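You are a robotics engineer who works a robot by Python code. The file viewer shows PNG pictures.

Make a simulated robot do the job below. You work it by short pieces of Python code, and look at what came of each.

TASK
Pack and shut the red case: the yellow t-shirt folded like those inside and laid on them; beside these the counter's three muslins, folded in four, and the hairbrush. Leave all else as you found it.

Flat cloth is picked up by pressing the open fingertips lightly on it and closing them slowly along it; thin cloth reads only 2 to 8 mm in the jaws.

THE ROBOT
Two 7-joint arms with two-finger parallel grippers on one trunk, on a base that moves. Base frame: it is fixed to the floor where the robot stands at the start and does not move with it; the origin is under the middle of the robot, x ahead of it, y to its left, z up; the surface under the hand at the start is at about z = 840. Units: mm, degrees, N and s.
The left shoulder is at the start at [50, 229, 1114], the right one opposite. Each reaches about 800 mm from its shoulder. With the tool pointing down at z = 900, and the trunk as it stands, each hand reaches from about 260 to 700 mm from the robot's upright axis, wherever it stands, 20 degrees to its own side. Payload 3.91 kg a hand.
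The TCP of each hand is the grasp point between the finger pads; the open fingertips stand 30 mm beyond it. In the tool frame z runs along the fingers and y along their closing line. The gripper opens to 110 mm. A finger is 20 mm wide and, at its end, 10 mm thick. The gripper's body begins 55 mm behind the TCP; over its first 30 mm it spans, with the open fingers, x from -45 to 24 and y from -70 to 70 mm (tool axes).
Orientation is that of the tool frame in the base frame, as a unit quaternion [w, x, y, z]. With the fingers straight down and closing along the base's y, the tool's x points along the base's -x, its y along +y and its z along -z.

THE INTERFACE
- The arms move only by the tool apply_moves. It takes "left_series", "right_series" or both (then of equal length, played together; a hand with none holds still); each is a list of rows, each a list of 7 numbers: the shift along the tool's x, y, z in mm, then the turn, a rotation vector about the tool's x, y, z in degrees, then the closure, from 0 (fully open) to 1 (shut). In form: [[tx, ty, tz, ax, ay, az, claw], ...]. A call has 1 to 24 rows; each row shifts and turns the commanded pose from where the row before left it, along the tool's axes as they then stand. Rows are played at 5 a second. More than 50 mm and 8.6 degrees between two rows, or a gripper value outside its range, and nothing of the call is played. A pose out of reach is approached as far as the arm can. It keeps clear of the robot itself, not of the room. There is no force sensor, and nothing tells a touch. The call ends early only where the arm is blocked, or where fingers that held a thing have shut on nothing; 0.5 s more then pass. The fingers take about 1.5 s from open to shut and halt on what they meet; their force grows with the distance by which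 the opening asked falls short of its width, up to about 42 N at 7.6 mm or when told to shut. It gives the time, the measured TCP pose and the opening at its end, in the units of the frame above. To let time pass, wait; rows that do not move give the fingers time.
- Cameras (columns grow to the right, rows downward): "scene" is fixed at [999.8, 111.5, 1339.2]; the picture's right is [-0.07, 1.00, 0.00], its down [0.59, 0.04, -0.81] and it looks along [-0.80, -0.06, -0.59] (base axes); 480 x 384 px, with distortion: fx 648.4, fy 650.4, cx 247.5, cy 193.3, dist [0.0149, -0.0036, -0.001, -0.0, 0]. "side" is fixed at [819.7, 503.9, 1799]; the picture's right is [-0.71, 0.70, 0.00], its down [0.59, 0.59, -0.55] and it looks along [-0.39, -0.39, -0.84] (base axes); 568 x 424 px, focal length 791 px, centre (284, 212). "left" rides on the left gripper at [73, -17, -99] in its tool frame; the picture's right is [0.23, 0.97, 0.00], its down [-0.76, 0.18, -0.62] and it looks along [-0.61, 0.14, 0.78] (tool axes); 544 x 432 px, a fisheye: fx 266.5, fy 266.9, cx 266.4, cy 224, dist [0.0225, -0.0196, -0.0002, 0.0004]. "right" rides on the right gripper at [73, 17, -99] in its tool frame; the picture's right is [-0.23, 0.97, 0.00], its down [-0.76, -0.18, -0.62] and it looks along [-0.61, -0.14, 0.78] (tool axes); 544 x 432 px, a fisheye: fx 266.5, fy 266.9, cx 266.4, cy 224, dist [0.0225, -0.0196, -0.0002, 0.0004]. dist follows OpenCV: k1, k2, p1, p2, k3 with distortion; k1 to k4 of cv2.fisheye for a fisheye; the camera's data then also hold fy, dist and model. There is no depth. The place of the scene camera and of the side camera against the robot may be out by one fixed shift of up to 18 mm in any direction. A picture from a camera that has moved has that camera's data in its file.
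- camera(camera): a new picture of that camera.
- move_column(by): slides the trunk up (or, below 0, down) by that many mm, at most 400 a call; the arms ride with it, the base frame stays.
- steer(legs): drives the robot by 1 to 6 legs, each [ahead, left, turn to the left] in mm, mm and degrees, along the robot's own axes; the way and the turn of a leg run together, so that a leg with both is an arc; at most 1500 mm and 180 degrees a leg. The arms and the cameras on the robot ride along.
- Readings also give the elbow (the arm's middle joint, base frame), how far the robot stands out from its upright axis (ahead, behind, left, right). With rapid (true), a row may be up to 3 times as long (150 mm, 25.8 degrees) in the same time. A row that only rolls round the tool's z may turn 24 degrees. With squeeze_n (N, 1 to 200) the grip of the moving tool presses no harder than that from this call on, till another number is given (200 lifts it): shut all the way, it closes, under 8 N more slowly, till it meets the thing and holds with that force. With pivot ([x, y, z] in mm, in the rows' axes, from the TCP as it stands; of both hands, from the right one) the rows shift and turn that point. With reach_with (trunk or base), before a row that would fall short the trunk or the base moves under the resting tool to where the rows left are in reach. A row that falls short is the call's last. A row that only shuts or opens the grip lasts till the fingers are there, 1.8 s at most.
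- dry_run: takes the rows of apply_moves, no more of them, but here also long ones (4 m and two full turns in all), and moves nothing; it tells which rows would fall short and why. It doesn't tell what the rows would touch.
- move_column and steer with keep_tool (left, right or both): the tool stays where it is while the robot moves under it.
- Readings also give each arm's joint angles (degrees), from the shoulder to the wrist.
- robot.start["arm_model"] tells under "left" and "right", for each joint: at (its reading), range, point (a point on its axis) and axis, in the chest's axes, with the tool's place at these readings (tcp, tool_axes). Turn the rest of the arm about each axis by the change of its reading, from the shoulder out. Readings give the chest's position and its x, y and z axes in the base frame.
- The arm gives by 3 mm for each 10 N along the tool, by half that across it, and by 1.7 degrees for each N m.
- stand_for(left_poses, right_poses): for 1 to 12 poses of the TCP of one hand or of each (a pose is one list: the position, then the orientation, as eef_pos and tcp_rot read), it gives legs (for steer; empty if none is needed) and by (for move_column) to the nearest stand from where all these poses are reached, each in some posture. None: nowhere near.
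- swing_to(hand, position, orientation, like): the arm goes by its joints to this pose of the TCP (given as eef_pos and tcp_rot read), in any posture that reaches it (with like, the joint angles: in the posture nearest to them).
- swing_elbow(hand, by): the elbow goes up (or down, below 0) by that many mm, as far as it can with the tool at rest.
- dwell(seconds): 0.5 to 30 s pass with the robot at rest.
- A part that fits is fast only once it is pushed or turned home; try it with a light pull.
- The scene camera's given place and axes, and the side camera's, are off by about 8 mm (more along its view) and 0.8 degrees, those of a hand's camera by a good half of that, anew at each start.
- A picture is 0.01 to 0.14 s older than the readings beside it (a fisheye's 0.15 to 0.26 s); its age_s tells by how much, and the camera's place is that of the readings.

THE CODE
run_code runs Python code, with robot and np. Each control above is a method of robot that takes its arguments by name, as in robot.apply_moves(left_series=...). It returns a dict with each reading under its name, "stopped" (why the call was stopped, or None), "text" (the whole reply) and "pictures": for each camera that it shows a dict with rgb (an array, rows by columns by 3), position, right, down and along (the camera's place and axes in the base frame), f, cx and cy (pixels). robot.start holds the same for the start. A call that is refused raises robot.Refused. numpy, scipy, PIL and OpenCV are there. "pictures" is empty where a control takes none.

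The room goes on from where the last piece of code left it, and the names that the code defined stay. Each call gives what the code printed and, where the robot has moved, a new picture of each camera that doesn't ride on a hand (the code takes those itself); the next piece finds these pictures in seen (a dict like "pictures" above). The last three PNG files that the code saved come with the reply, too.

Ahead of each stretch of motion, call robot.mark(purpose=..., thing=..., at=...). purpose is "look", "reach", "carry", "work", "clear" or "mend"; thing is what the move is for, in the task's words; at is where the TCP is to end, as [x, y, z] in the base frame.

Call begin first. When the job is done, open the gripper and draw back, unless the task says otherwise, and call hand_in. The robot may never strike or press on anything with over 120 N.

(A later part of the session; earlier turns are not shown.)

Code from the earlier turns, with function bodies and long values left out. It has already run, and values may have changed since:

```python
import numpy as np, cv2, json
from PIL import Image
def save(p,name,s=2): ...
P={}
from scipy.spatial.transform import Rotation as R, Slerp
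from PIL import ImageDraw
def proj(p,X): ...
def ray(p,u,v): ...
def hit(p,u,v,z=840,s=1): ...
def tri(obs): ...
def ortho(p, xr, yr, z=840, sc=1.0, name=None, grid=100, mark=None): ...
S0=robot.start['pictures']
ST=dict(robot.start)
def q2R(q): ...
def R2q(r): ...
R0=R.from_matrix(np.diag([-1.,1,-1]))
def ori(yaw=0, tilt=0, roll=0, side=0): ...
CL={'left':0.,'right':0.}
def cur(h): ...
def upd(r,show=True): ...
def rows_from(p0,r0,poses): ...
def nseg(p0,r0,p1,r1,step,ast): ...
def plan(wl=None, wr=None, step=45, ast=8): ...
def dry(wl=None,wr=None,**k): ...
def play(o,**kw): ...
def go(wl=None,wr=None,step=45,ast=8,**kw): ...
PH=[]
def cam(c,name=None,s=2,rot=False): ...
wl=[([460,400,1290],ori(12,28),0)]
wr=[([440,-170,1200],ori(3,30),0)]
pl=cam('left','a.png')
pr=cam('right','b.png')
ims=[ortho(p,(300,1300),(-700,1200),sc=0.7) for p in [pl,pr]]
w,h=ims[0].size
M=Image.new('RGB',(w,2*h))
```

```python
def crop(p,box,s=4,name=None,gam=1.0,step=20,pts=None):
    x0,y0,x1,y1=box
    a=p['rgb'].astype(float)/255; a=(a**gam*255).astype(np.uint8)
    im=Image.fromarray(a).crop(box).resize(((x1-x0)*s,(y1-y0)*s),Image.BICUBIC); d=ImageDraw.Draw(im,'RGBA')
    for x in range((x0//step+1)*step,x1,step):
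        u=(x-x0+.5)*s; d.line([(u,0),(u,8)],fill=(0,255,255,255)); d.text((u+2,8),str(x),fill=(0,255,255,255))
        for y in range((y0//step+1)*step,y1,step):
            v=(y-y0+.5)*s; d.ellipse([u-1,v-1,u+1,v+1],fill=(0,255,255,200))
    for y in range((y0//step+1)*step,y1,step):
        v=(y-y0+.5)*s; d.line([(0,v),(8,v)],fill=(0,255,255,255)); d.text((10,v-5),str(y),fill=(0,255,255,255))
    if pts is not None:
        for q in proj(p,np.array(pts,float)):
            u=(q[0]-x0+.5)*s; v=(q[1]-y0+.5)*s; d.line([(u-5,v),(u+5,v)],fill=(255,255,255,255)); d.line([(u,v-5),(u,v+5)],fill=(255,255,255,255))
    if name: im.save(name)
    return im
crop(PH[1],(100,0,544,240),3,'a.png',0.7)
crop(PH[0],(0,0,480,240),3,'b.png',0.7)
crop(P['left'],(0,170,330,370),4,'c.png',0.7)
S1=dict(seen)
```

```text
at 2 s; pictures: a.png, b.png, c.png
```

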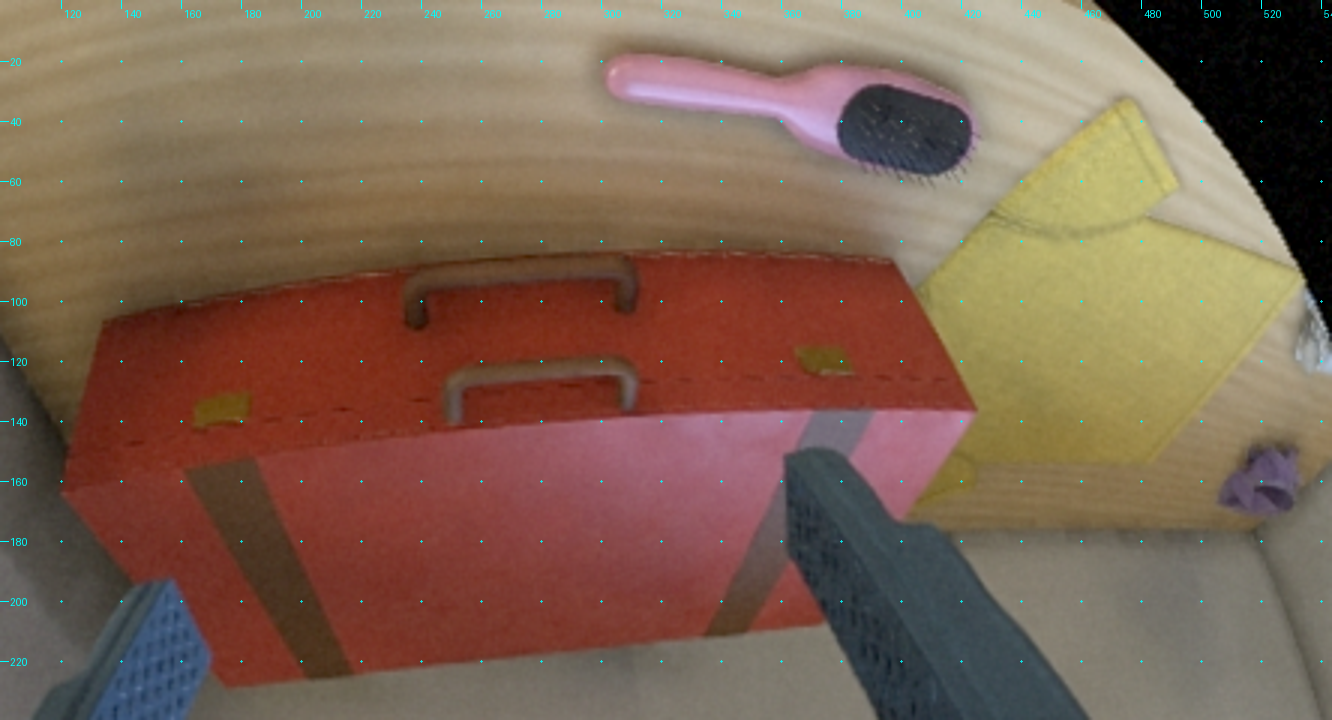

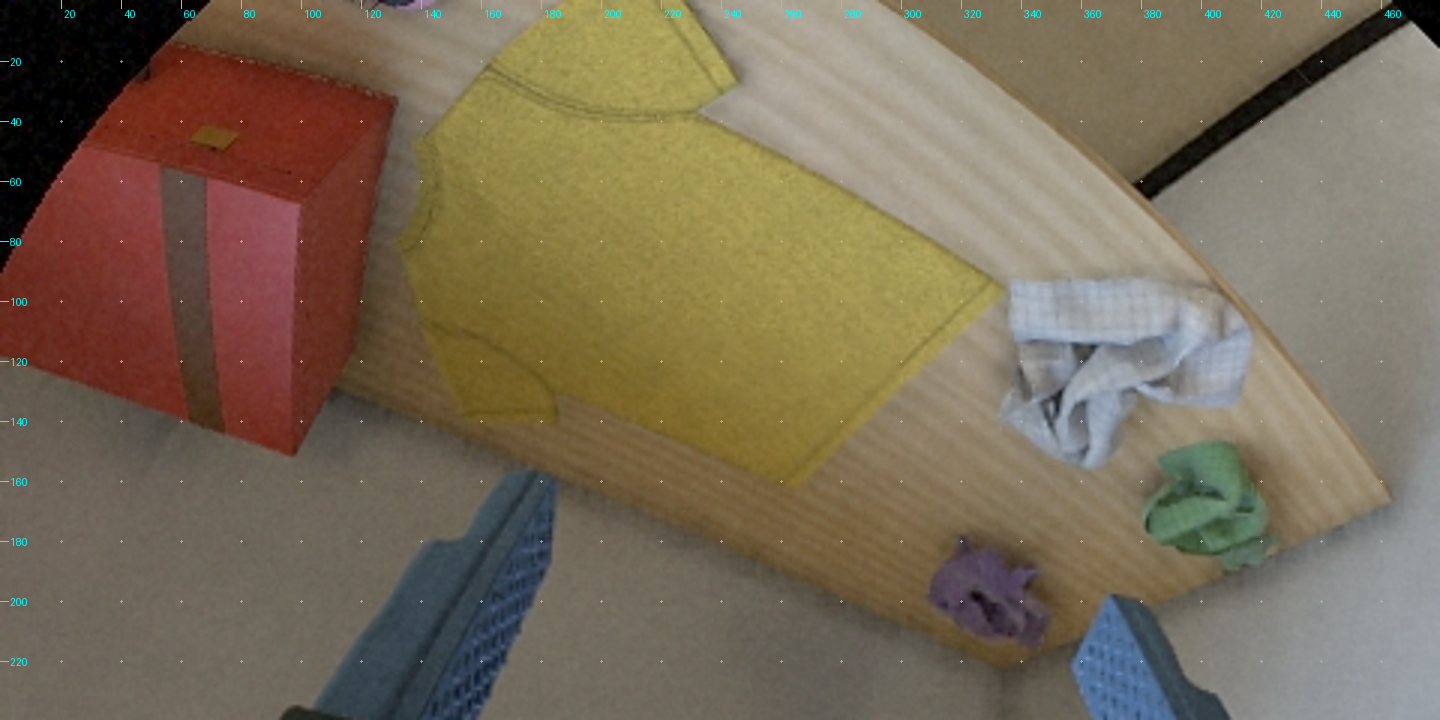

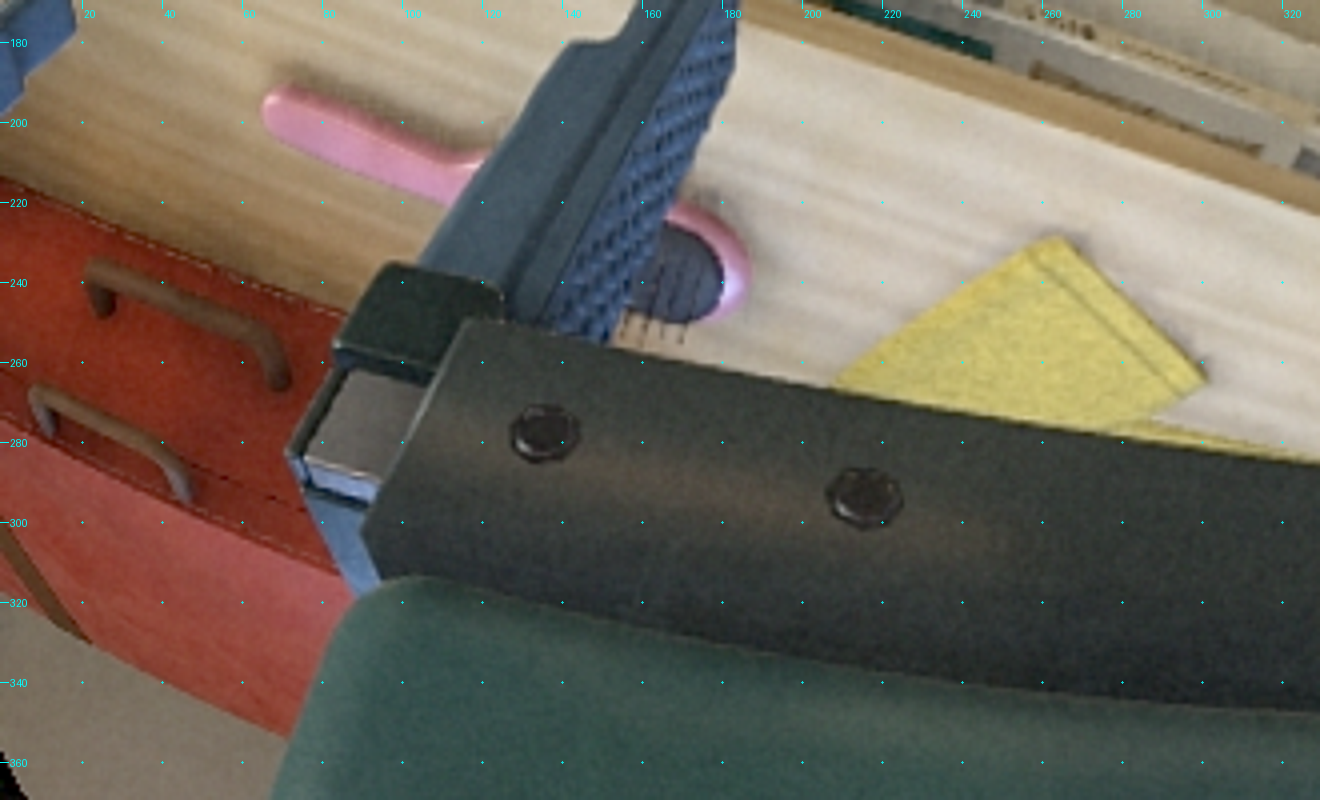

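```python
from scipy.optimize import least_squares
def corr(p,x):
    A=np.array([p['right'],p['down'],p['along']]).T
    q=dict(p); q['position']=np.array(p['position'])+A@x[:3]
    B=A@R.from_rotvec(x[3:],degrees=True).as_matrix()
    q['right'],q['down'],q['along']=B.T
    return q
IM={'L0':('left',P['left']),'R0':('right',P['right']),'L1':('left',PH[0]),'R1':('right',PH[1]),'sc':('scene',S0['scene']),'sd':('side',S0['side'])}
OB={'slA':(1,{'L0':(263.5,228),'R0':(520.7,175.2),'R1':(475.5,32),'sc':(425,328),'sd':(316.3,379.3)}),
'slB':(1,{'L0':(301.5,264.5),'R0':(537.7,205),'R1':(492.5,61.5),'L1':(246,27.5)}),
'pit':(1,{'L1':(232,37),'R1':(482,71.5),'L0':(286,274.5)}),
'hemN':(1,{'L1':(334.5,96),'R1':(533,89.5)}),
'hemF':(1,{'L1':(263.5,162.5),'R1':(483,154)}),
'cFLb':(1,{'L1':(132,32),'R1':(397.5,86),'sd':(140.3,385.3)}),
'cFLt':(0,{'L1':(99.5,67),'R1':(425,136),'sd':(123.3,339.3),'sc':(272.3,350.2)}),
'hLf':(0,{'R1':(309,135),'L0':(45.5,294)}),
'hRf':(0,{'R1':(250.5,139),'L0':(11,277)}),
'hLb':(0,{'R1':(308,122),'L0':(40,284),'sd':(46,196)}),
'hRb':(0,{'R1':(251,125),'L0':(9,267),'sd':(16,156)}),
'bLf':(0,{'R1':(308.5,102),'L0':(69.5,265)}),
'bRf':(0,{'R1':(238.5,107),'L0':(25,247)}),
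'kFL':(1,{'L0':(509,290),'L1':(463,166)}),
'kBL':(1,{'L1':(334,222),'R1':(518,176)}),
'kFR':(1,{'R0':(31,181),'sd':(78.3,29.3)}),
'btip':(0,{'L0':(65,196),'R0':(303.5,220),'R1':(301.5,25),'sc':(73,308),'sd':(135,210)}),
'latchL':(0,{'L1':(71,45.5),'R1':(374.5,119.7)}),
}
CN=['left','right','scene','side']
def BA(OB,IM,verbose=True):
    names=list(OB)
    X0=[tri([(IM[k][1],*uv) for k,uv in OB[n][1].items()])[0] for n in names]
    def res(x):
        C={c:x[6*i:6*i+6] for i,c in enumerate(CN)}; zt=x[24]; X=x[25:].reshape(-1,3); r=[]
        cp={k:corr(IM[k][1],C[IM[k][0]]) for k in IM}
        for n,Xi in zip(names,X):
            for k,uv in OB[n][1].items(): r+=list((proj(cp[k],Xi)-uv)/1.0)
            if OB[n][0]: r.append((Xi[2]-zt)/1.5)
        for c in CN:
            sp,sa=(3,0.4) if c in('left','right') else (12,0.7)
            r+=list(C[c][:3]/sp)+list(C[c][3:]/sa)
        r.append((zt-840)/5)
        return np.array(r)
    s=least_squares(res,np.r_[np.zeros(24),840,np.ravel(X0)],loss='soft_l1')
    x=s.x; C={c:x[6*i:6*i+6] for i,c in enumerate(CN)}; X=dict(zip(names,x[25:].reshape(-1,3)))
    if verbose:
        print('z',x[24]); 
        for c in CN: print(c,C[c].round(2))
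        for n in names: print(n,X[n].round(1),{k:(proj(corr(IM[k][1],C[IM[k][0]]),X[n])-uv).round(1).tolist() for k,uv in OB[n][1].items()})
    return C,X,x[24]
CC,XX,ZT=BA(OB,IM)
d=XX['kFL']-XX['kFR']; print('angle',np.degrees(np.arctan2(d[0],d[1])),np.linalg.norm(d))
r1=corr(PH[1],CC['right']); l1=corr(PH[0],CC['left'])
zt=XX['cFLt'][2]
print('FRt',hit(r1,120,163.5,zt),'BRt',hit(r1,174.5,229,zt),'BLt',hit(l1,97.5,151.5,zt),'FRb',hit(r1,134,106.5,ZT))
```

```text
z 836.2740892823473
left [-6.69  2.18 -4.14 -0.5   0.43 -0.61]
right [ 2.57 -0.07 13.56  0.14  0.72 -0.32]
scene [15.44 14.12  7.54  0.82 -0.04 -0.3 ]
side [ 3.14  4.61  6.46 -0.31 -0.48 -0.54]
slA [537.  271.9 836.4] {'L0': [0.6, 0.1], 'R0': [-0.6, 0.3], 'R1': [0.4, -0.6], 'sc': [-0.2, -0.3], 'sd': [-0.2, 0.4]}
slB [606.8 359.9 836.7] {'L0': [0.7, 0.7], 'R0': [-0.8, -1.2], 'R1': [-0.3, 0.2], 'L1': [-0.3, -0.1]}
pit [640.2 340.9 836.1] {'L1': [-0.9, -0.1], 'R1': [-0.2, -0.4], 'L0': [1.2, 0.5]}
hemN [669.9 605.7 835.8] {'L1': [-0.3, -0.3], 'R1': [1.4, 0.6]}
hemF [1003.2  574.   836.6] {'L1': [0.4, -0.0], 'R1': [-0.8, -0.2]}
cFLb [700.5 122.6 834.9] {'L1': [-1.3, 0.7], 'R1': [0.7, 0.2], 'sd': [0.3, -0.2]}
cFLt [698.  122.7 974.1] {'L1': [-0.9, 0.2], 'R1': [1.7, -0.9], 'sd': [-0.2, -0.4], 'sc': [0.1, 0.3]}
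hLf [ 674.6 -100.6  967. ] {'R1': [0.0, 0.1], 'L0': [-0.0, -0.1]}
hRf [ 663.  -193.5  966.2] {'R1': [0.2, 0.4], 'L0': [-0.0, -0.5]}
hLb [ 646.7 -102.4  965.6] {'R1': [-0.2, 0.9], 'L0': [-0.2, -0.3], 'sd': [0.5, 0.3]}
hRb [ 637.4 -187.4  960.4] {'R1': [0.3, 0.3], 'L0': [0.3, -0.7], 'sd': [-0.1, -0.2]}
bLf [675.5 -85.2 888.4] {'R1': [-0.0, -0.1], 'L0': [0.0, 0.1]}
bRf [ 661.3 -208.3  888. ] {'R1': [0.1, 0.3], 'L0': [-0.0, -0.4]}
kFL [ 616.7 1101.1  836.2] {'L0': [-0.4, 0.8], 'L1': [0.8, -0.4]}
kBL [1225.2 1015.8  836.3] {'L1': [-0.1, 0.2], 'R1': [-0.0, -0.3]}
kFR [ 386.2 -443.6  837. ] {'R0': [0.4, -1.3], 'sd': [-1.0, -0.0]}
btip [543.4 -84.8 841.8] {'L0': [0.2, -0.2], 'R0': [0.1, 0.8], 'R1': [-1.0, -0.0], 'sc': [0.1, -0.1], 'sd': [0.6, 0.3]}
latchL [691.2  27.6 933.4] {'L1': [-0.2, 0.6], 'R1': [0.0, -0.6]}
angle 8.487098610629232 1561.7408653535704
FRt [ 636.49468842 -414.98795691  974.08160937] BRt [ 936.99534492 -451.41699102  974.08160937] BLt [998.56009771  90.99936509 974.08160937] FRb [ 634.38004722 -412.18579533  836.27408928]
at 2 s; pictures: none, as the robot has not moved
```

```python
sc=corr(S1['scene'],CC['scene']); sd=corr(S1['side'],CC['side']); l0=corr(P['left'],CC['left']); r0=corr(P['right'],CC['right'])
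ANG=8.5
RW=R.from_euler('z',-ANG,degrees=True)   # counter frame -> base
def B(p): return RW.apply(np.array(p,float))
def Cf(p): return RW.inv().apply(np.array(p,float))
crop(S1['side'],(230,0,568,380),3,'a.png',0.7)
crop(P['left'],(0,0,544,240),3,'b.png',0.7)
print('toeR',hit(sd,320,272,10),'toeL',hit(sd,397,341,10))
for uv in [(112,106),(369,196),(240,150)]: print('floor', Cf(hit(l0,*uv,0)).round())
print('wall base', Cf(hit(l0,389,208,0)).round(), Cf(hit(l0,490,30,0)).round())
print('right wall base', Cf(hit(r0,191,131,0)).round(), Cf(hit(r0,182,79,0)).round(), Cf(hit(r0,80,112,0)).round())
for n in XX: print(n,Cf(XX[n]).round())
```

```text
toeR [  81.91373749 -126.45319985   10.        ] toeL [ 83.26848566 136.47977284  10.        ]
floor [ 712. -351.    0.]
floor [ 718. 1044.    0.]
floor [739. 318.   0.]
wall base [ 736. 1207.    0.] [-449. 1169.    0.]
right wall base [ 683. -381.    0.] [ 451. -377.    0.] [ 480. -920.    0.]
slA [491. 348. 836.]
slB [547. 446. 837.]
pit [583. 432. 836.]
hemN [573. 698. 836.]
hemF [907. 716. 837.]
cFLb [675. 225. 835.]
cFLt [672. 224. 974.]
hLf [682.   0. 967.]
hRf [684. -93. 966.]
hLb [655.  -6. 966.]
hRb [658. -91. 960.]
bLf [681.  16. 888.]
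bRf [ 685. -108.  888.]
kFL [ 447. 1180.  836.]
kBL [1062. 1186.  836.]
kFR [ 448. -382.  837.]
btip [550.  -4. 842.]
latchL [680. 129. 933.]
at 2 s; pictures: a.png, b.png
```

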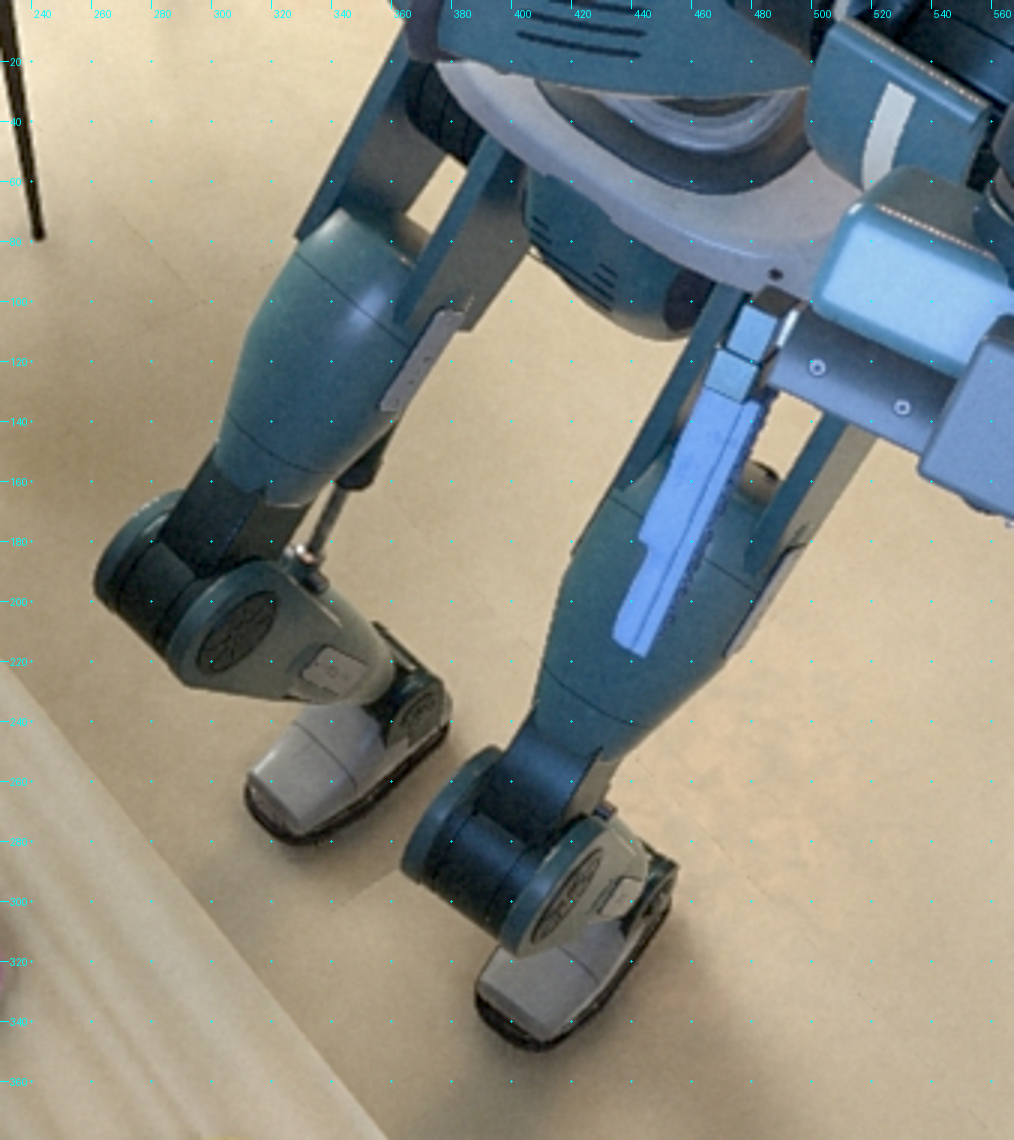

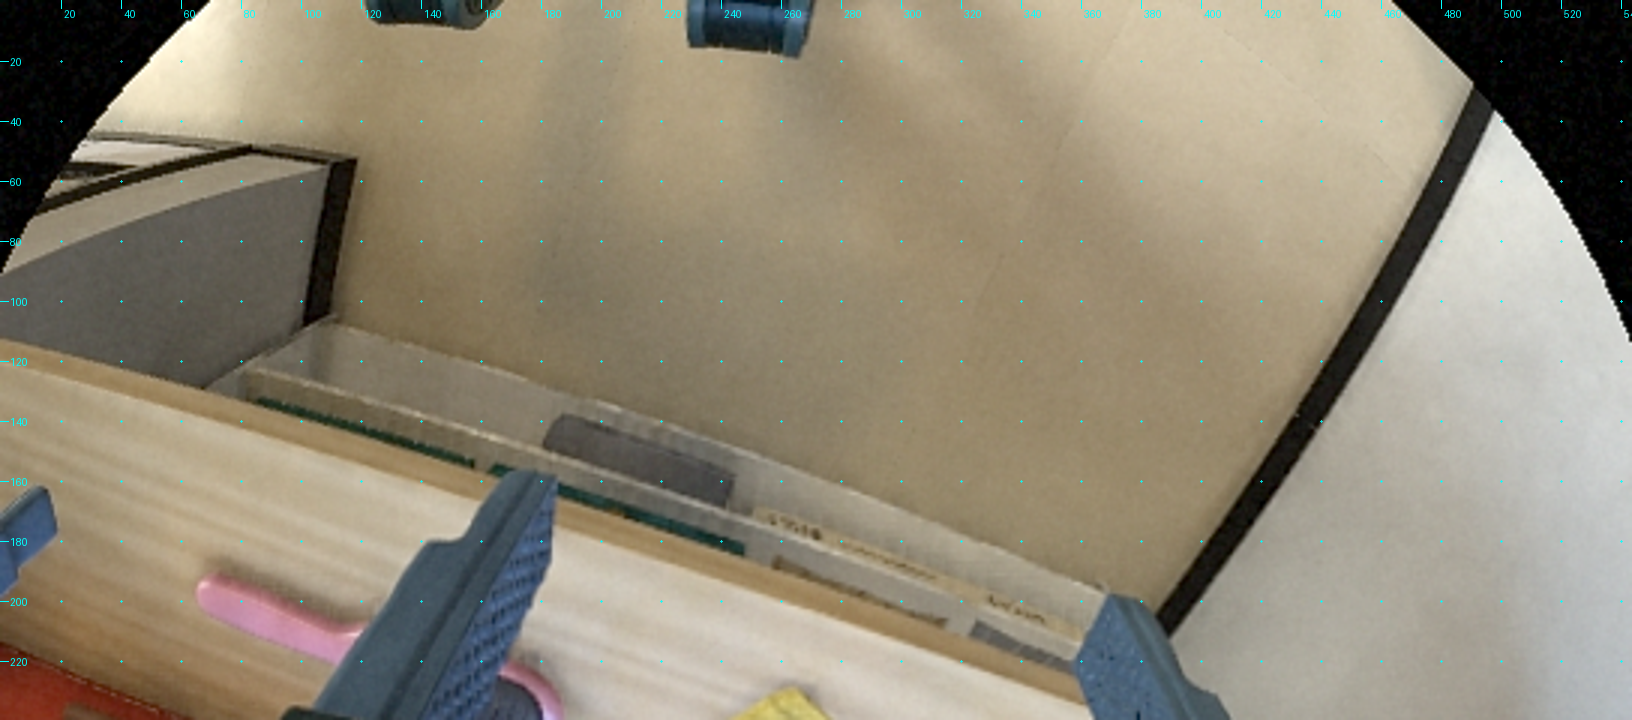

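```python
print('knee',tri([(sd,400,312),(l0,263,16)]),'pelvis bolt',tri([(sd,488.3,91),(sc,284.5,88.3)]))
AM=robot.start['arm_model']
def rotm(a,t):
    K=np.array([[0,-a[2],a[1]],[a[2],0,-a[0]],[-a[1],a[0],0]]); return np.eye(3)+np.sin(t)*K+(1-np.cos(t))*K@K
def fk(h,q,full=False):
    m=AM[h]; Rm=np.eye(3); t=np.zeros(3); pts=[];ax=[]
    for i in range(7):
        a=np.array(m['axis'][i]); a=a/np.linalg.norm(a); p=np.array(m['point'][i])
        pts.append(Rm@p+t); ax.append(Rm@a)
        Ri=rotm(a,np.radians(q[i]-m['at'][i])); t=Rm@(p-Ri@p)+t; Rm=Rm@Ri
    T=Rm@np.array(m['tcp'])+t; A=Rm@np.array(m['tool_axes']).T
    return (T,A,np.array(pts),np.array(ax)) if full else (T,A)
print(fk('left',ST['left_joint angles'])[0]+ST['chest position'],ST['left_eef_pos'])
def ik(h,p,r,q0,it=60,margin=3):
    q=np.array(q0,float); rg=np.array(AM[h]['range']); lo=rg[:,0]+margin; hi=rg[:,1]-margin; Rt=r.as_matrix()
    for k in range(it):
        T,A,pts,ax=fk(h,q,True)
        e=np.r_[p-T,200*R.from_matrix(Rt@A.T).as_rotvec()]
        if np.linalg.norm(e)<0.3: break
        J=np.vstack([np.cross(ax,T-pts).T,200*ax.T])
        dq=J.T@np.linalg.solve(J@J.T+100*np.eye(6),e)
        bl=((q<=lo+1e-6)&(dq<0))|((q>=hi-1e-6)&(dq>0))
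        if bl.any():
            J[:,bl]=0; dq=J.T@np.linalg.solve(J@J.T+100*np.eye(6),e)
        dq=np.degrees(dq); dq*=min(1,15/(np.abs(dq).max()+1e-9))
        q=np.clip(q+dq,lo,hi)
    return q,np.linalg.norm(e),pts[3]
def sim(h,poses,base,q0=None,verbose=True):
    # poses in the counter frame; base=(u,v,chest z,heading in counter frame)
    q=np.array(ST[h+'_joint angles'] if q0 is None else q0); Rb=R.from_euler('z',base[3] if len(base)>3 else 0,degrees=True); out=[]
    for p,r in poses:
        q,e,el=ik(h,Rb.inv().apply(np.array(p,float)-np.array(base[:3])),Rb.inv()*r,q)
        out.append(e)
        if verbose: print(np.round(p),'err %.1f'%e,q.round(),'elbow',(Rb.apply(el)+base[:3]).round())
    return out
CA=1.9  # the case's yaw in the counter frame
HB=np.array([656.,-47,964]); 
cu=np.array([np.cos(np.radians(CA)),np.sin(np.radians(CA)),0]); cv_=np.array([-cu[1],cu[0],0]); ez=np.array([0,0,1.])
HG=HB+cu*329; HG[2]=949
def barpos(a): return HG+R.from_rotvec(cv_*np.radians(a)).apply(HB-HG)
def lidpose(a,pitch,roll,d=13):
    r=ori(CA,90+pitch,roll); return barpos(a)-d*r.apply([0,0,1]), r
for roll in (90,-90):
  for base in [(240,300,1114),(240,300,1214)]:
    print(roll,base)
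    ps=[(np.array([560,-100,1100.]),ori(0,50,roll/2))]+[lidpose(a,-15+15*a/100,roll) for a in (0,20,45,70,90,100)]
    sim('right',ps,base)
```

```text
knee (array([201.6, 186.2, 416.2]), [1.1, 1.1]) pelvis bolt (array([-18.3, 116.2, 818.6]), [1.1, 1.1])
[ 459.86282839  400.49929337 1290.16255303] [459.7, 400.7, 1290.0]
90 (240, 300, 1114)
[ 560. -100. 1100.] err 43.4 [  33.  144.  -40.  141. -105.   13. -169.] elbow [ 171. -122. 1327.]
[643. -47. 967.] err 109.6 [  76.  100.  -90.  141. -161.   38. -169.] elbow [ 253. -237. 1108.]
[ 668.  -47. 1078.] err 57.6 [  23.  111.  -26.  141. -161.   34. -169.] elbow [ 264. -233. 1173.]
[ 750.  -44. 1194.] err 0.0 [   2.  121.    4.  125. -156.   30. -169.] elbow [ 303. -193. 1278.]
[ 873.  -40. 1264.] err 0.0 [ -24.  136.   24.   95. -153.   19. -164.] elbow [ 400. -138. 1316.]
[ 987.  -36. 1278.] err 9.0 [ -50.  144.   44.   63. -154.   11. -169.] elbow [ 497. -100. 1270.]
[1044.  -34. 1270.] err 61.0 [ -63.  144.   65.   52. -161.    9. -169.] elbow [ 527.  -97. 1225.]
90 (240, 300, 1214)
[ 560. -100. 1100.] err 22.5 [  30.  138.  -55.  141. -120.    5. -169.] elbow [ 191. -148. 1411.]
[643. -47. 967.] err 164.5 [ 121.  111. -144.  135. -161.   31. -169.] elbow [ 221. -226. 1154.]
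[ 668.  -47. 1078.] err 83.7 [ 132.   76. -144.  141. -161.   67. -169.] elbow [ 366. -226. 1262.]
[ 750.  -44. 1194.] err 47.3 [ 144.   70. -144.  129. -161.   53. -169.] elbow [ 371. -217. 1297.]
[ 873.  -40. 1264.] err 20.9 [ 131.   63. -129.  102. -161.   32. -169.] elbow [ 414. -182. 1346.]
[ 987.  -36. 1278.] err 44.4 [ 121.   41. -130.   68. -161.   17. -169.] elbow [ 506. -137. 1295.]
[1044.  -34. 1270.] err 10.7 [ 109.   29. -124.   44. -161.    7. -169.] elbow [ 557.  -66. 1294.]
-90 (240, 300, 1114)
[ 560. -100. 1100.] err 2.9 [ 111.  115.  -75.  141.  -91.   73. -108.] elbow [ 180. -217. 1078.]
[643. -47. 967.] err 15.7 [ 132.  120. -144.  141. -161.   32.  -40.] elbow [ 192. -202. 1004.]
[ 668.  -47. 1078.] err 10.9 [ 137.  106. -130.  141. -148.   43.  -34.] elbow [ 251. -231. 1053.]
[ 750.  -44. 1194.] err 0.1 [ 145.   82. -126.  125. -139.   45.  -25.] elbow [ 333. -234. 1156.]
[ 873.  -40. 1264.] err 0.1 [ 139.   57. -126.   95. -137.   30.  -19.] elbow [ 418. -181. 1242.]
[ 987.  -36. 1278.] err 0.1 [ 126.   37. -127.   61. -130.   14.  -19.] elbow [ 504. -103. 1257.]
[1044.  -34. 1270.] err 4.5 [ 120.   22. -144.   37.  -90.    1.  -41.] elbow [ 551.  -33. 1246.]
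-90 (240, 300, 1214)
[ 560. -100. 1100.] err 22.5 [  90.  123.  -86.  141. -101.   45. -114.] elbow [ 137. -200. 1216.]
[643. -47. 967.] err 58.6 [ 119.  117. -144.  133. -161.   19.  -40.] elbow [ 184. -211. 1137.]
[ 668.  -47. 1078.] err 22.8 [ 135.  115. -144.  139. -161.   33.  -36.] elbow [ 215. -214. 1117.]
[ 750.  -44. 1194.] err 8.3 [ 146.   86. -144.  129. -161.   40.  -11.] elbow [ 323. -237. 1234.]
[ 873.  -40. 1264.] err 0.2 [ 120.   64. -116.  102. -161.   33.   -5.] elbow [ 426. -200. 1282.]
[ 987.  -36. 1278.] err 0.2 [ 106.   46. -104.   70. -161.   21.   -9.] elbow [ 512. -138. 1271.]
[1044.  -34. 1270.] err 0.1 [ 100.   33. -102.   46. -161.   10.   -9.] elbow [ 556.  -83. 1259.]
at 2 s; pictures: none, as the robot has not moved
```

```python
def lidpose(a,pitch,yaw,roll=-90,d=13):
    r=R.from_rotvec(-cv_*np.radians(pitch))*ori(CA+yaw,90,roll); return barpos(a)-d*r.apply([0,0,1]), r
def bp(p,r): return [float(x) for x in B(p)]+[float(x) for x in R2q(RW*r)]
for yaw in (0,-15):
  ps=[lidpose(a,-25+25*a/100,yaw) for a in (0,20,45,70,90,100)]
  r=robot.stand_for(right_poses=[bp(*x) for x in ps]); print(r['text'])
for base in [(200,200,1114),(220,350,1114),(220,420,1114),(240,400,1114),(240,450,1150)]:
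  for yaw in (0,-20):
    ps=[(np.array([560,-0,1100.]),ori(0,50,-45))]+[lidpose(a,-25+25*a/100,yaw) for a in (0,10,20,45,70,90,100)]
    print(base,yaw,np.round(sim('right',ps,base,verbose=False),1))
```

```text
legs: [[300.0, 300.0, 0.0], [0.0, 0.0, 15.0]]
by: 100.0
legs: [[225.0, -75.0, 0.0], [0.0, 0.0, 15.0]]
by: 100.0
(200, 200, 1114) 0 [31.2 13.  12.8  0.   0.1  0.2  0.  31.6]
(200, 200, 1114) -20 [31.2  0.2  1.   0.   0.   0.3  0.1 27.9]
(220, 350, 1114) 0 [17.7  0.2  0.1  0.   0.   0.1  0.2 16.3]
(220, 350, 1114) -20 [17.7 18.4  2.1  0.   0.   0.1  0.1  9.7]
(220, 420, 1114) 0 [ 0.1  0.1  0.1  0.   0.   0.3  0.2 49.1]
(220, 420, 1114) -20 [ 0.1  1.8  0.1  0.   0.1  0.   0.1 26.4]
(240, 400, 1114) 0 [ 2.9  0.1  0.   0.   0.   0.2  0.2 11.3]
(240, 400, 1114) -20 [2.9 4.1 0.1 0.1 0.1 0.  0.  0.3]
(240, 450, 1150) 0 [ 0.   0.3  0.   0.   0.   0.   0.1 33.8]
(240, 450, 1150) -20 [0.  0.2 0.1 0.  0.1 0.  0.1 5.3]
at 2 s; pictures: scene, side
```

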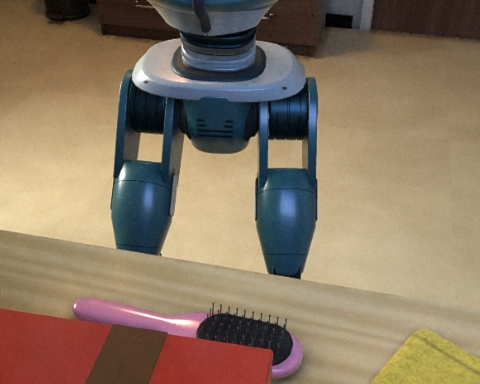

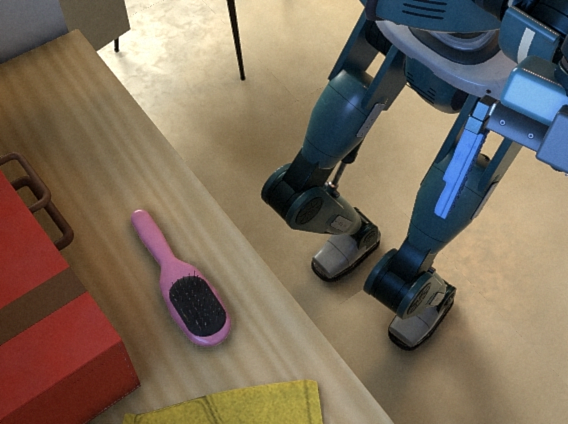

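```python
for base in [(265,430,1114)]:
  for yaw in (-10,-20):
    ps=[(np.array([600,30,1080.]),ori(0,50,-45))]+[lidpose(a,-25+25*a/100,yaw) for a in (0,10,20,45,70,90,100)]
    print(base,yaw,np.round(sim('right',ps,base,verbose=False),1))
def base_now():
    x,y,h=ST['robot x, y, heading']; c=Cf([x,y,0]); return (c[0],c[1],ST['chest position'][2],h+ANG)
def leg_to(u,v,hd=0):
    x,y,h=ST['robot x, y, heading']; t=B([u,v,0]); d=t-np.array([x,y,0]); dh=(hd-ANG)-h
    a=R.from_euler('z',-(h+dh/2),degrees=True).apply(d); th=np.radians(dh)/2
    if abs(th)>1e-6: a*=th/np.sin(th)
    return [float(a[0]),float(a[1]),float(dh)]
lg=leg_to(265,430); print(lg)
robot.mark(purpose='reach',thing='red case lid handle',at=[735,152,1200])
r=upd(robot.steer(legs=[lg])); print(r['text']); print(base_now())
pl=cam('left','a.png'); pr=cam('right','b.png')
```

```text
(265, 430, 1114) -10 [2.9 0.  0.  0.  0.  0.1 0.  0.1]
(265, 430, 1114) -20 [2.9 0.2 0.1 0.  0.  0.  0.2 0. ]
[294.52703400521136, 410.1415735841041, -8.2]
t 6.2 stop None | L [833.9, 717.6, 1289.8] 110.0 | R [732.0, 156.2, 1199.8] 110.0 | base [323.6, 388.4, -8.4] chest [321.4, 387.8, 1115.0]
t: 6.2
left_eef_pos: [833.9, 717.6, 1289.8]
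left_tcp_rot: [0.242, -0.031, 0.97, 0.009]
left_opening: 110.0
left_joint angles: [138.6, 57.0, -92.8, 79.6, -86.8, 108.9, -147.6]
left_elbow: [562.0, 836.1, 1253.0]
right_eef_pos: [732.0, 156.2, 1199.8]
right_tcp_rot: [0.258, 0.044, 0.965, -0.011]
right_opening: 110.0
right_joint angles: [118.9, 43.9, -75.9, 108.1, -85.7, 101.6, -118.0]
right_elbow: [512.1, -74.0, 1233.0]
trunk travel left (down, up): [-335.0, 168.0]
robot x, y, heading: [323.6, 388.4, -8.4]
stands out: [500.0, 300.0, 540.0, 500.0]
chest position: [321.4, 387.8, 1115.0]
chest axes: [[0.9896, -0.1439, 0.0001], [0.1439, 0.9896, 0.0004], [-0.0002, -0.0004, 1.0]]
(np.float64(262.6363581011756), np.float64(431.9648867713105), 1115.0, 0.09999999999999964)
pic 2 left [ 725.  693. 1342.]
pic 3 right [ 621.  184. 1249.]
at 6 s; pictures: scene, side, a.png, b.png
```

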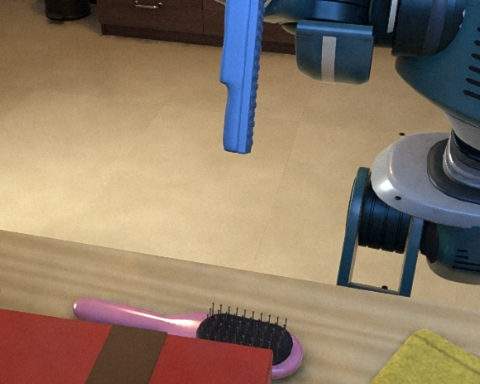

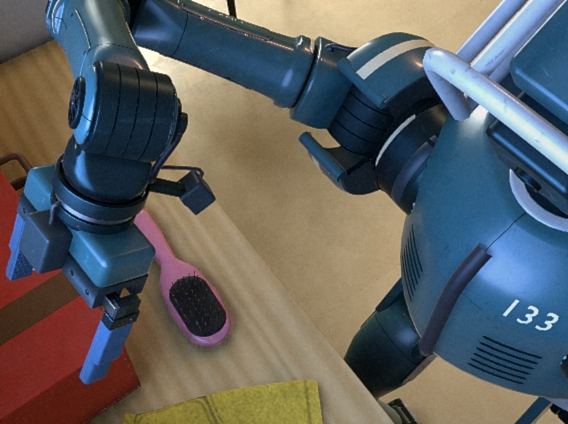

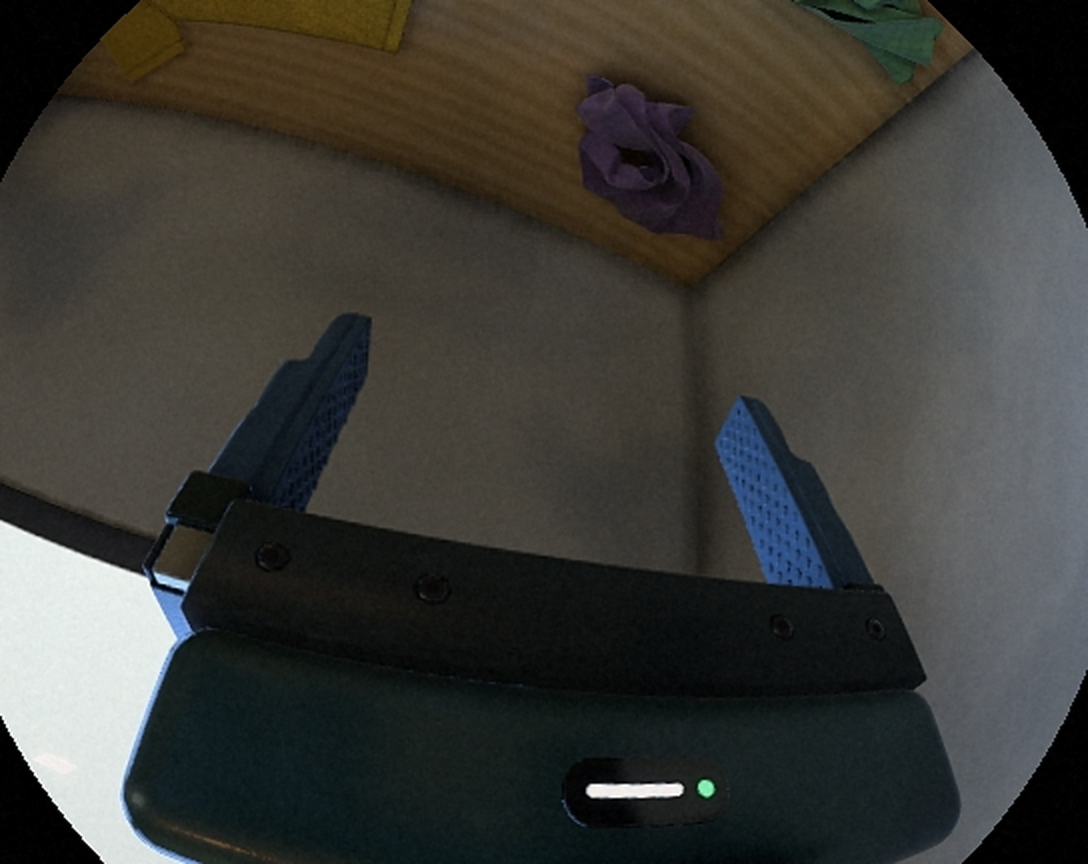

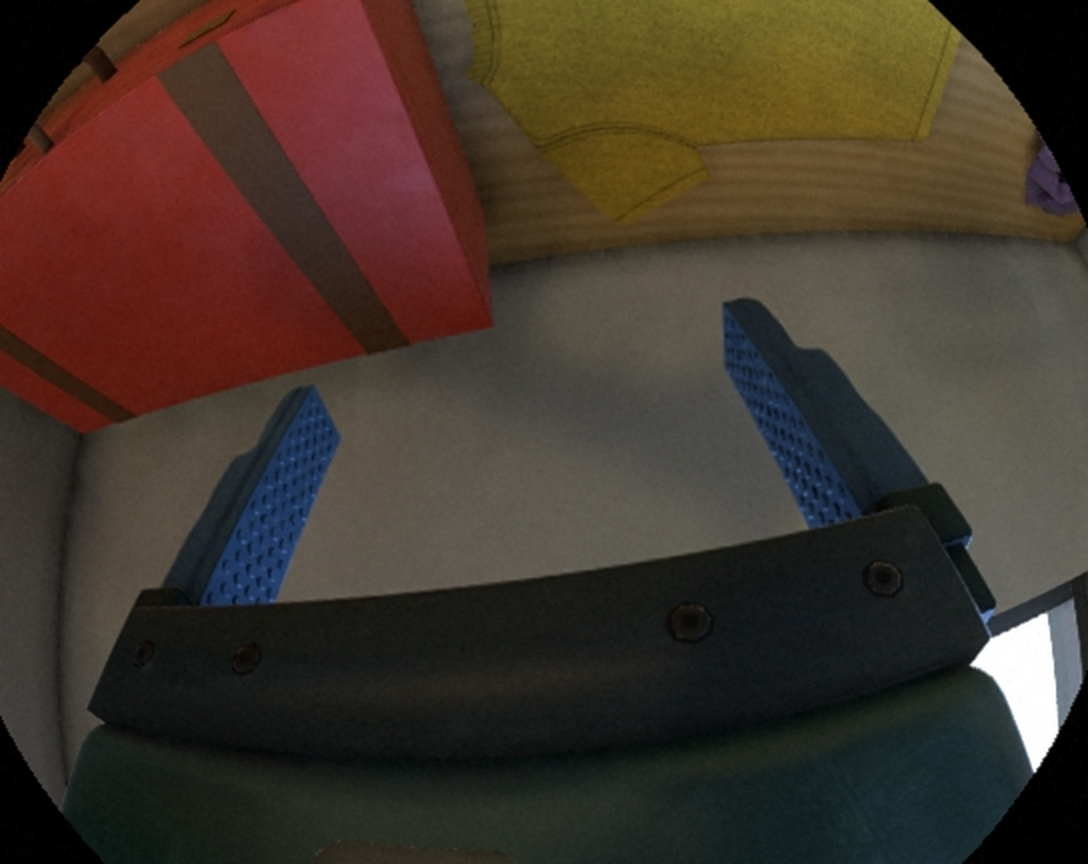

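```python
def W(p,r=None,c=None,*a): return (None if p is None else B(p), None if r is None else RW*r, c)+tuple(a)
def curC(h):
    p,r=cur(h); return Cf(p),RW.inv()*r
def cl(mm): return float(np.clip(1-mm/110,0,1))
def mark(purpose,thing,p): robot.mark(purpose=purpose,thing=thing,at=[float(round(x,1)) for x in B(p)])
YW=-15
g,rg=lidpose(0,-22,YW)
pre=g-55*rg.apply([0,0,1])
w=[W([625,60,1075],ori(-5,52,-55),cl(65)),W(pre,rg,cl(36))]
dry(None,w+[W(g,rg,None)]+[W(*lidpose(a,-22+22*a/100,YW)) for a in (10,20,35,50,70,90,100)])
sim('right',[(np.array([625,60,1075.]),ori(-5,52,-55)),(pre,rg),(g,rg)],base_now())
print(pre,g)
```

```text
32 rows: right hand would fall short: row 7, 8, 9, 10, 11, 12 (row 7: joint 4 at its end (1 is at the shoulder); short by 9.0 mm and 2.0 degrees; another posture of the arm reaches the last pose; with reach_with the robot looks for a place from which the rows are in reach)
[ 625.   60. 1075.] err 14.5 [  96.  105.  -73.  141. -105.   68.  -81.] elbow [ 251. -101. 1114.]
[595. -31. 989.] err 11.5 [ 110.  134. -115.  141. -146.   33.  -52.] elbow [ 127.  -34. 1039.]
[644. -44. 969.] err 0.1 [ 121.  125. -127.  135. -156.   39.  -45.] elbow [ 178.  -60. 1018.]
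[594.54978442 -31.42913718 988.60526846] [644.25216467 -44.0232174  968.70394838]
at 6 s; pictures: scene, side
```

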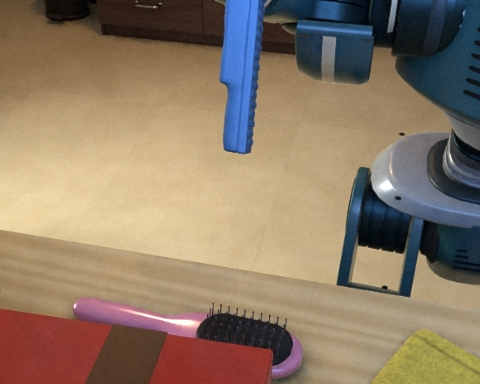

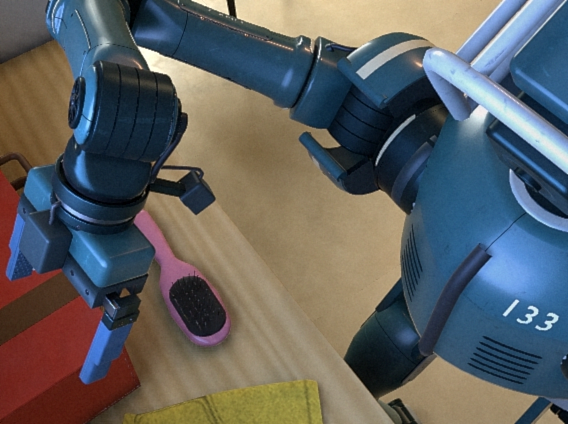

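```python
def lp(a,d=13): return lidpose(a,-22+22*a/100,0-12*max(0,a-40)/60,d=d)
g,rg=lp(0)
pre=g-48*rg.apply([0,0,1])
via=(np.array([640,-25,1085.]),ori(0,55,-62))
w=[W(*via,cl(60)),W(pre,rg,cl(36))]
dry(None,w+[W(g,rg,None)])
dry(None,w+[W(g,rg,None)]+[W(*lp(a)) for a in (10,20,35,50,70,90,100)])
sim('right',[via,(pre,rg),(g,rg)]+[lp(a) for a in (10,20,35,50,70,90,100)],base_now())
```

```text
15 rows: every row is in reach
31 rows: every row is in reach
[ 640.  -25. 1085.] err 0.0 [105. 114. -83. 130. -98.  57. -99.] elbow [ 209.  -89. 1090.]
[599. -49. 987.] err 0.0 [ 106.  133. -109.  132.  -99.   24.  -95.] elbow [ 123.  -36. 1055.]
[644. -47. 969.] err 0.1 [ 111.  124. -117.  127. -115.   21.  -80.] elbow [ 168.  -64. 1050.]
[ 651.  -47. 1025.] err 0.0 [ 111.  123. -107.  128. -109.   27.  -79.] elbow [ 174.  -69. 1057.]
[ 669.  -47. 1080.] err 0.0 [ 113.  118. -100.  127. -106.   33.  -76.] elbow [ 198.  -81. 1063.]
[ 711.  -45. 1153.] err 0.2 [ 116.  106.  -94.  119. -105.   39.  -71.] elbow [ 254. -100. 1084.]
[ 772.  -43. 1213.] err 0.2 [ 118.   92.  -92.  108. -111.   40.  -64.] elbow [ 322. -107. 1119.]
[ 874.  -38. 1265.] err 0.0 [ 117.   72.  -93.   87. -120.   36.  -57.] elbow [ 416.  -85. 1166.]
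[ 987.  -34. 1278.] err 0.0 [ 111.   50.  -94.   57. -123.   25.  -55.] elbow [ 514.  -21. 1192.]
[1044.  -31. 1270.] err 0.2 [ 107.   34.  -94.   30. -108.   16.  -70.] elbow [ 570.   46. 1192.]
at 6 s; pictures: scene, side
```

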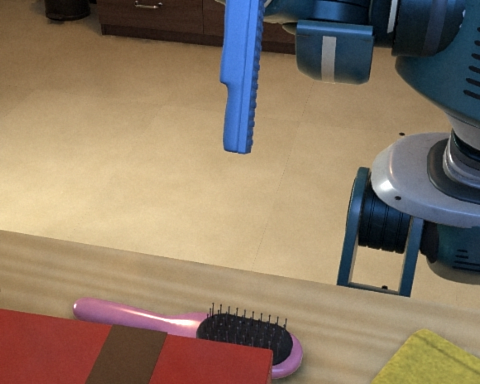

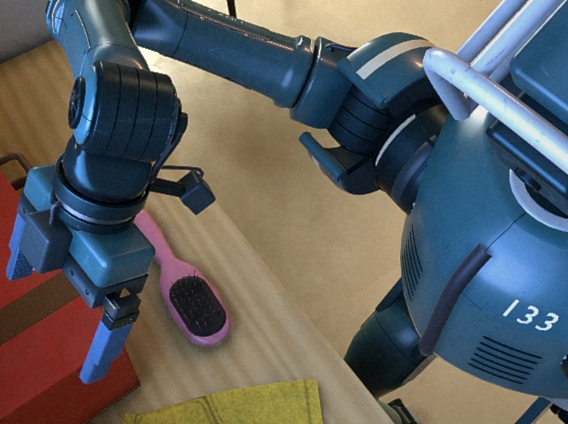

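```python
mark('reach','red case lid handle',g)
go(None,w)
pr=cam('right','a.png')
crop(corr(pr,CC['right']),(130,80,430,300),4,'b.png',0.7,pts=[XX[k] for k in ('hLf','hRf','hLb','hRb','bLf','bRf')])
```

```text
t 9.2 stop None | L [834.0, 718.3, 1289.8] 110.0 | R [585.6, -136.6, 987.2] 35.9 | base [323.8, 388.6, -8.4] chest [321.6, 388.3, 1115.0]
  right err [-0.1  0.3  0.3] 0.1 joints [108.3, 133.8, -110.1, 131.7, -99.2, 25.4, -95.0] elbow [117.0, -53.0, 1044.9]
pic 4 right [ 509.  -54. 1040.]
at 9 s; pictures: scene, side, a.png, b.png
```

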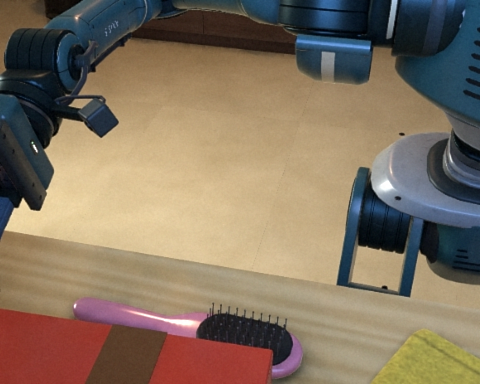

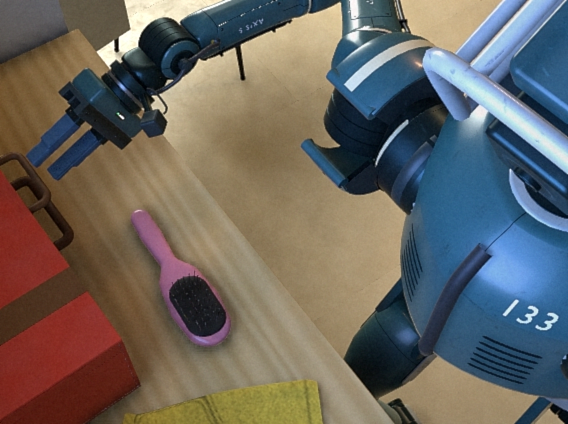

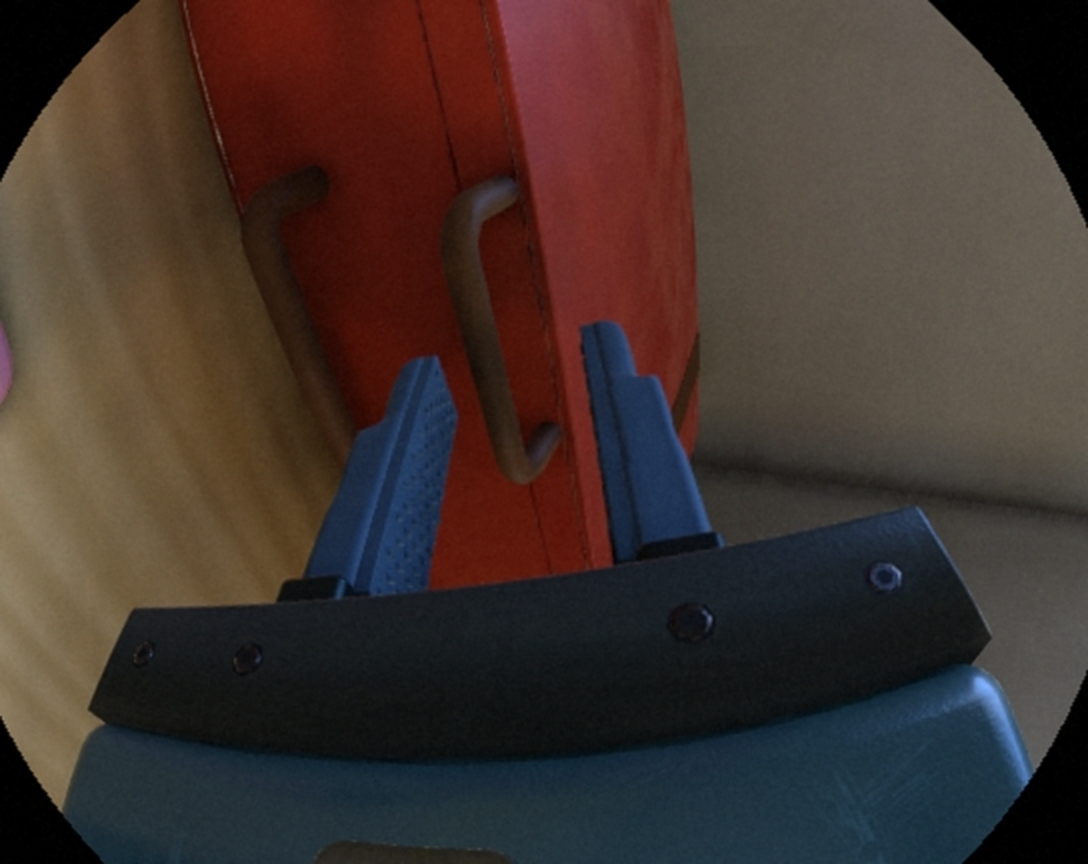

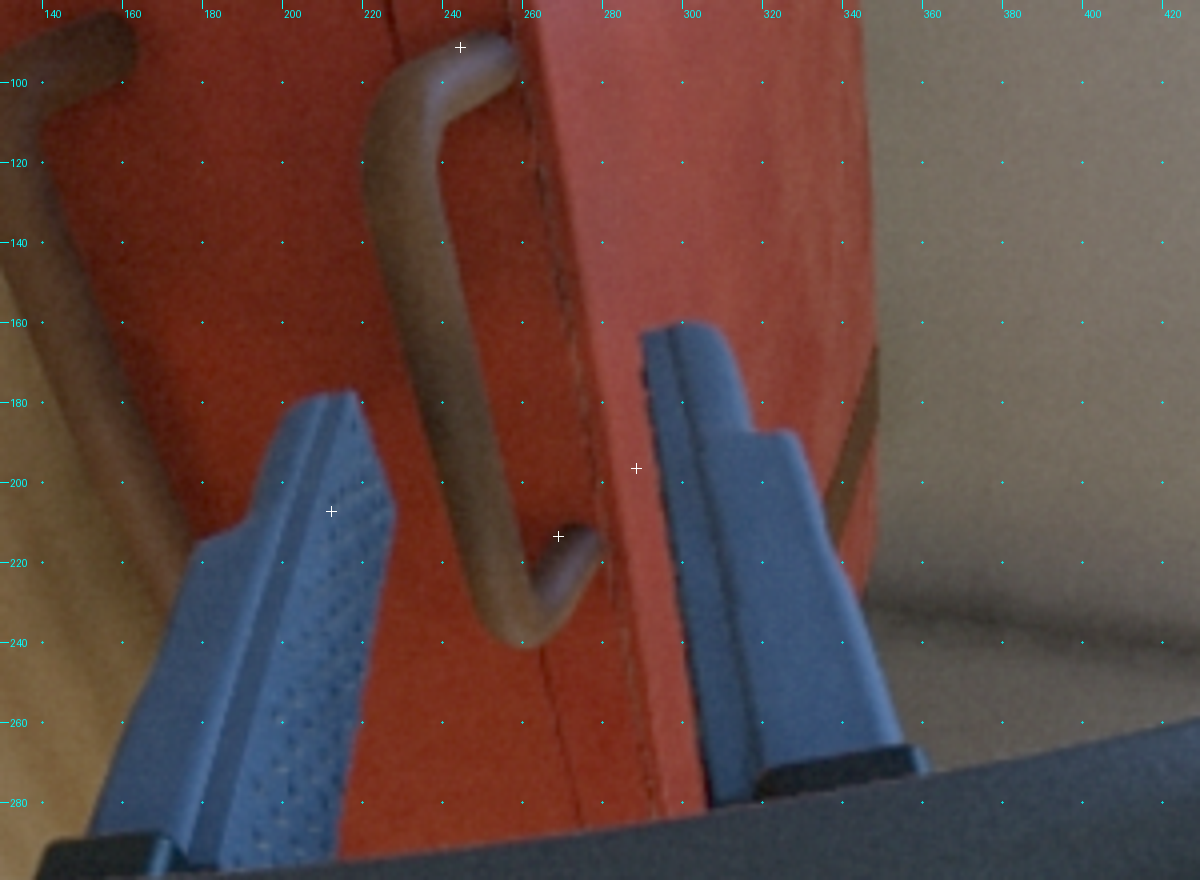

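```python
def toolcam(h):
    s=1 if h=='left' else -1
    p=P[h]; T=np.array(robot.start[h+'_eef_pos']); Rt=q2R(robot.start[h+'_tcp_rot']).inv()
    q=dict(p); q['position']=Rt.apply(np.array(p['position'])-T)
    for k in('right','down','along'): q[k]=Rt.apply(p[k])
    return q
TC={h:toolcam(h) for h in('left','right')}
for h in TC: print(h,TC[h]['position'])
def tips(o): return [[x,y*o/2,30] for x in(10,-10) for y in(1,-1)]
q=dict(TC['right']); q['rgb']=PH[3]['rgb']; a=crop(q,(130,130,400,250),5,None,0.6,10,pts=tips(110))
q=dict(TC['left']); q['rgb']=PH[2]['rgb']; b=crop(q,(130,130,400,250),5,None,0.6,10,pts=tips(110))
q=dict(TC['right']); q['rgb']=PH[4]['rgb']; c=crop(q,(130,130,400,250),5,None,0.6,10,pts=tips(35.9))
M=Image.new('RGB',(1350,1200)); M.paste(a,(0,0)); M.paste(b,(0,600)); M.save('a.png'); c.save('b.png')
S2=dict(seen)
crop(S2['side'],(0,80,160,270),6,'c.png',0.7,10)
```

```text
left [ 72.86132376 -17.2826453  -98.55433868]
right [ 73.1752266   17.30664955 -98.79335045]
at 9 s; pictures: a.png, b.png, c.png
```

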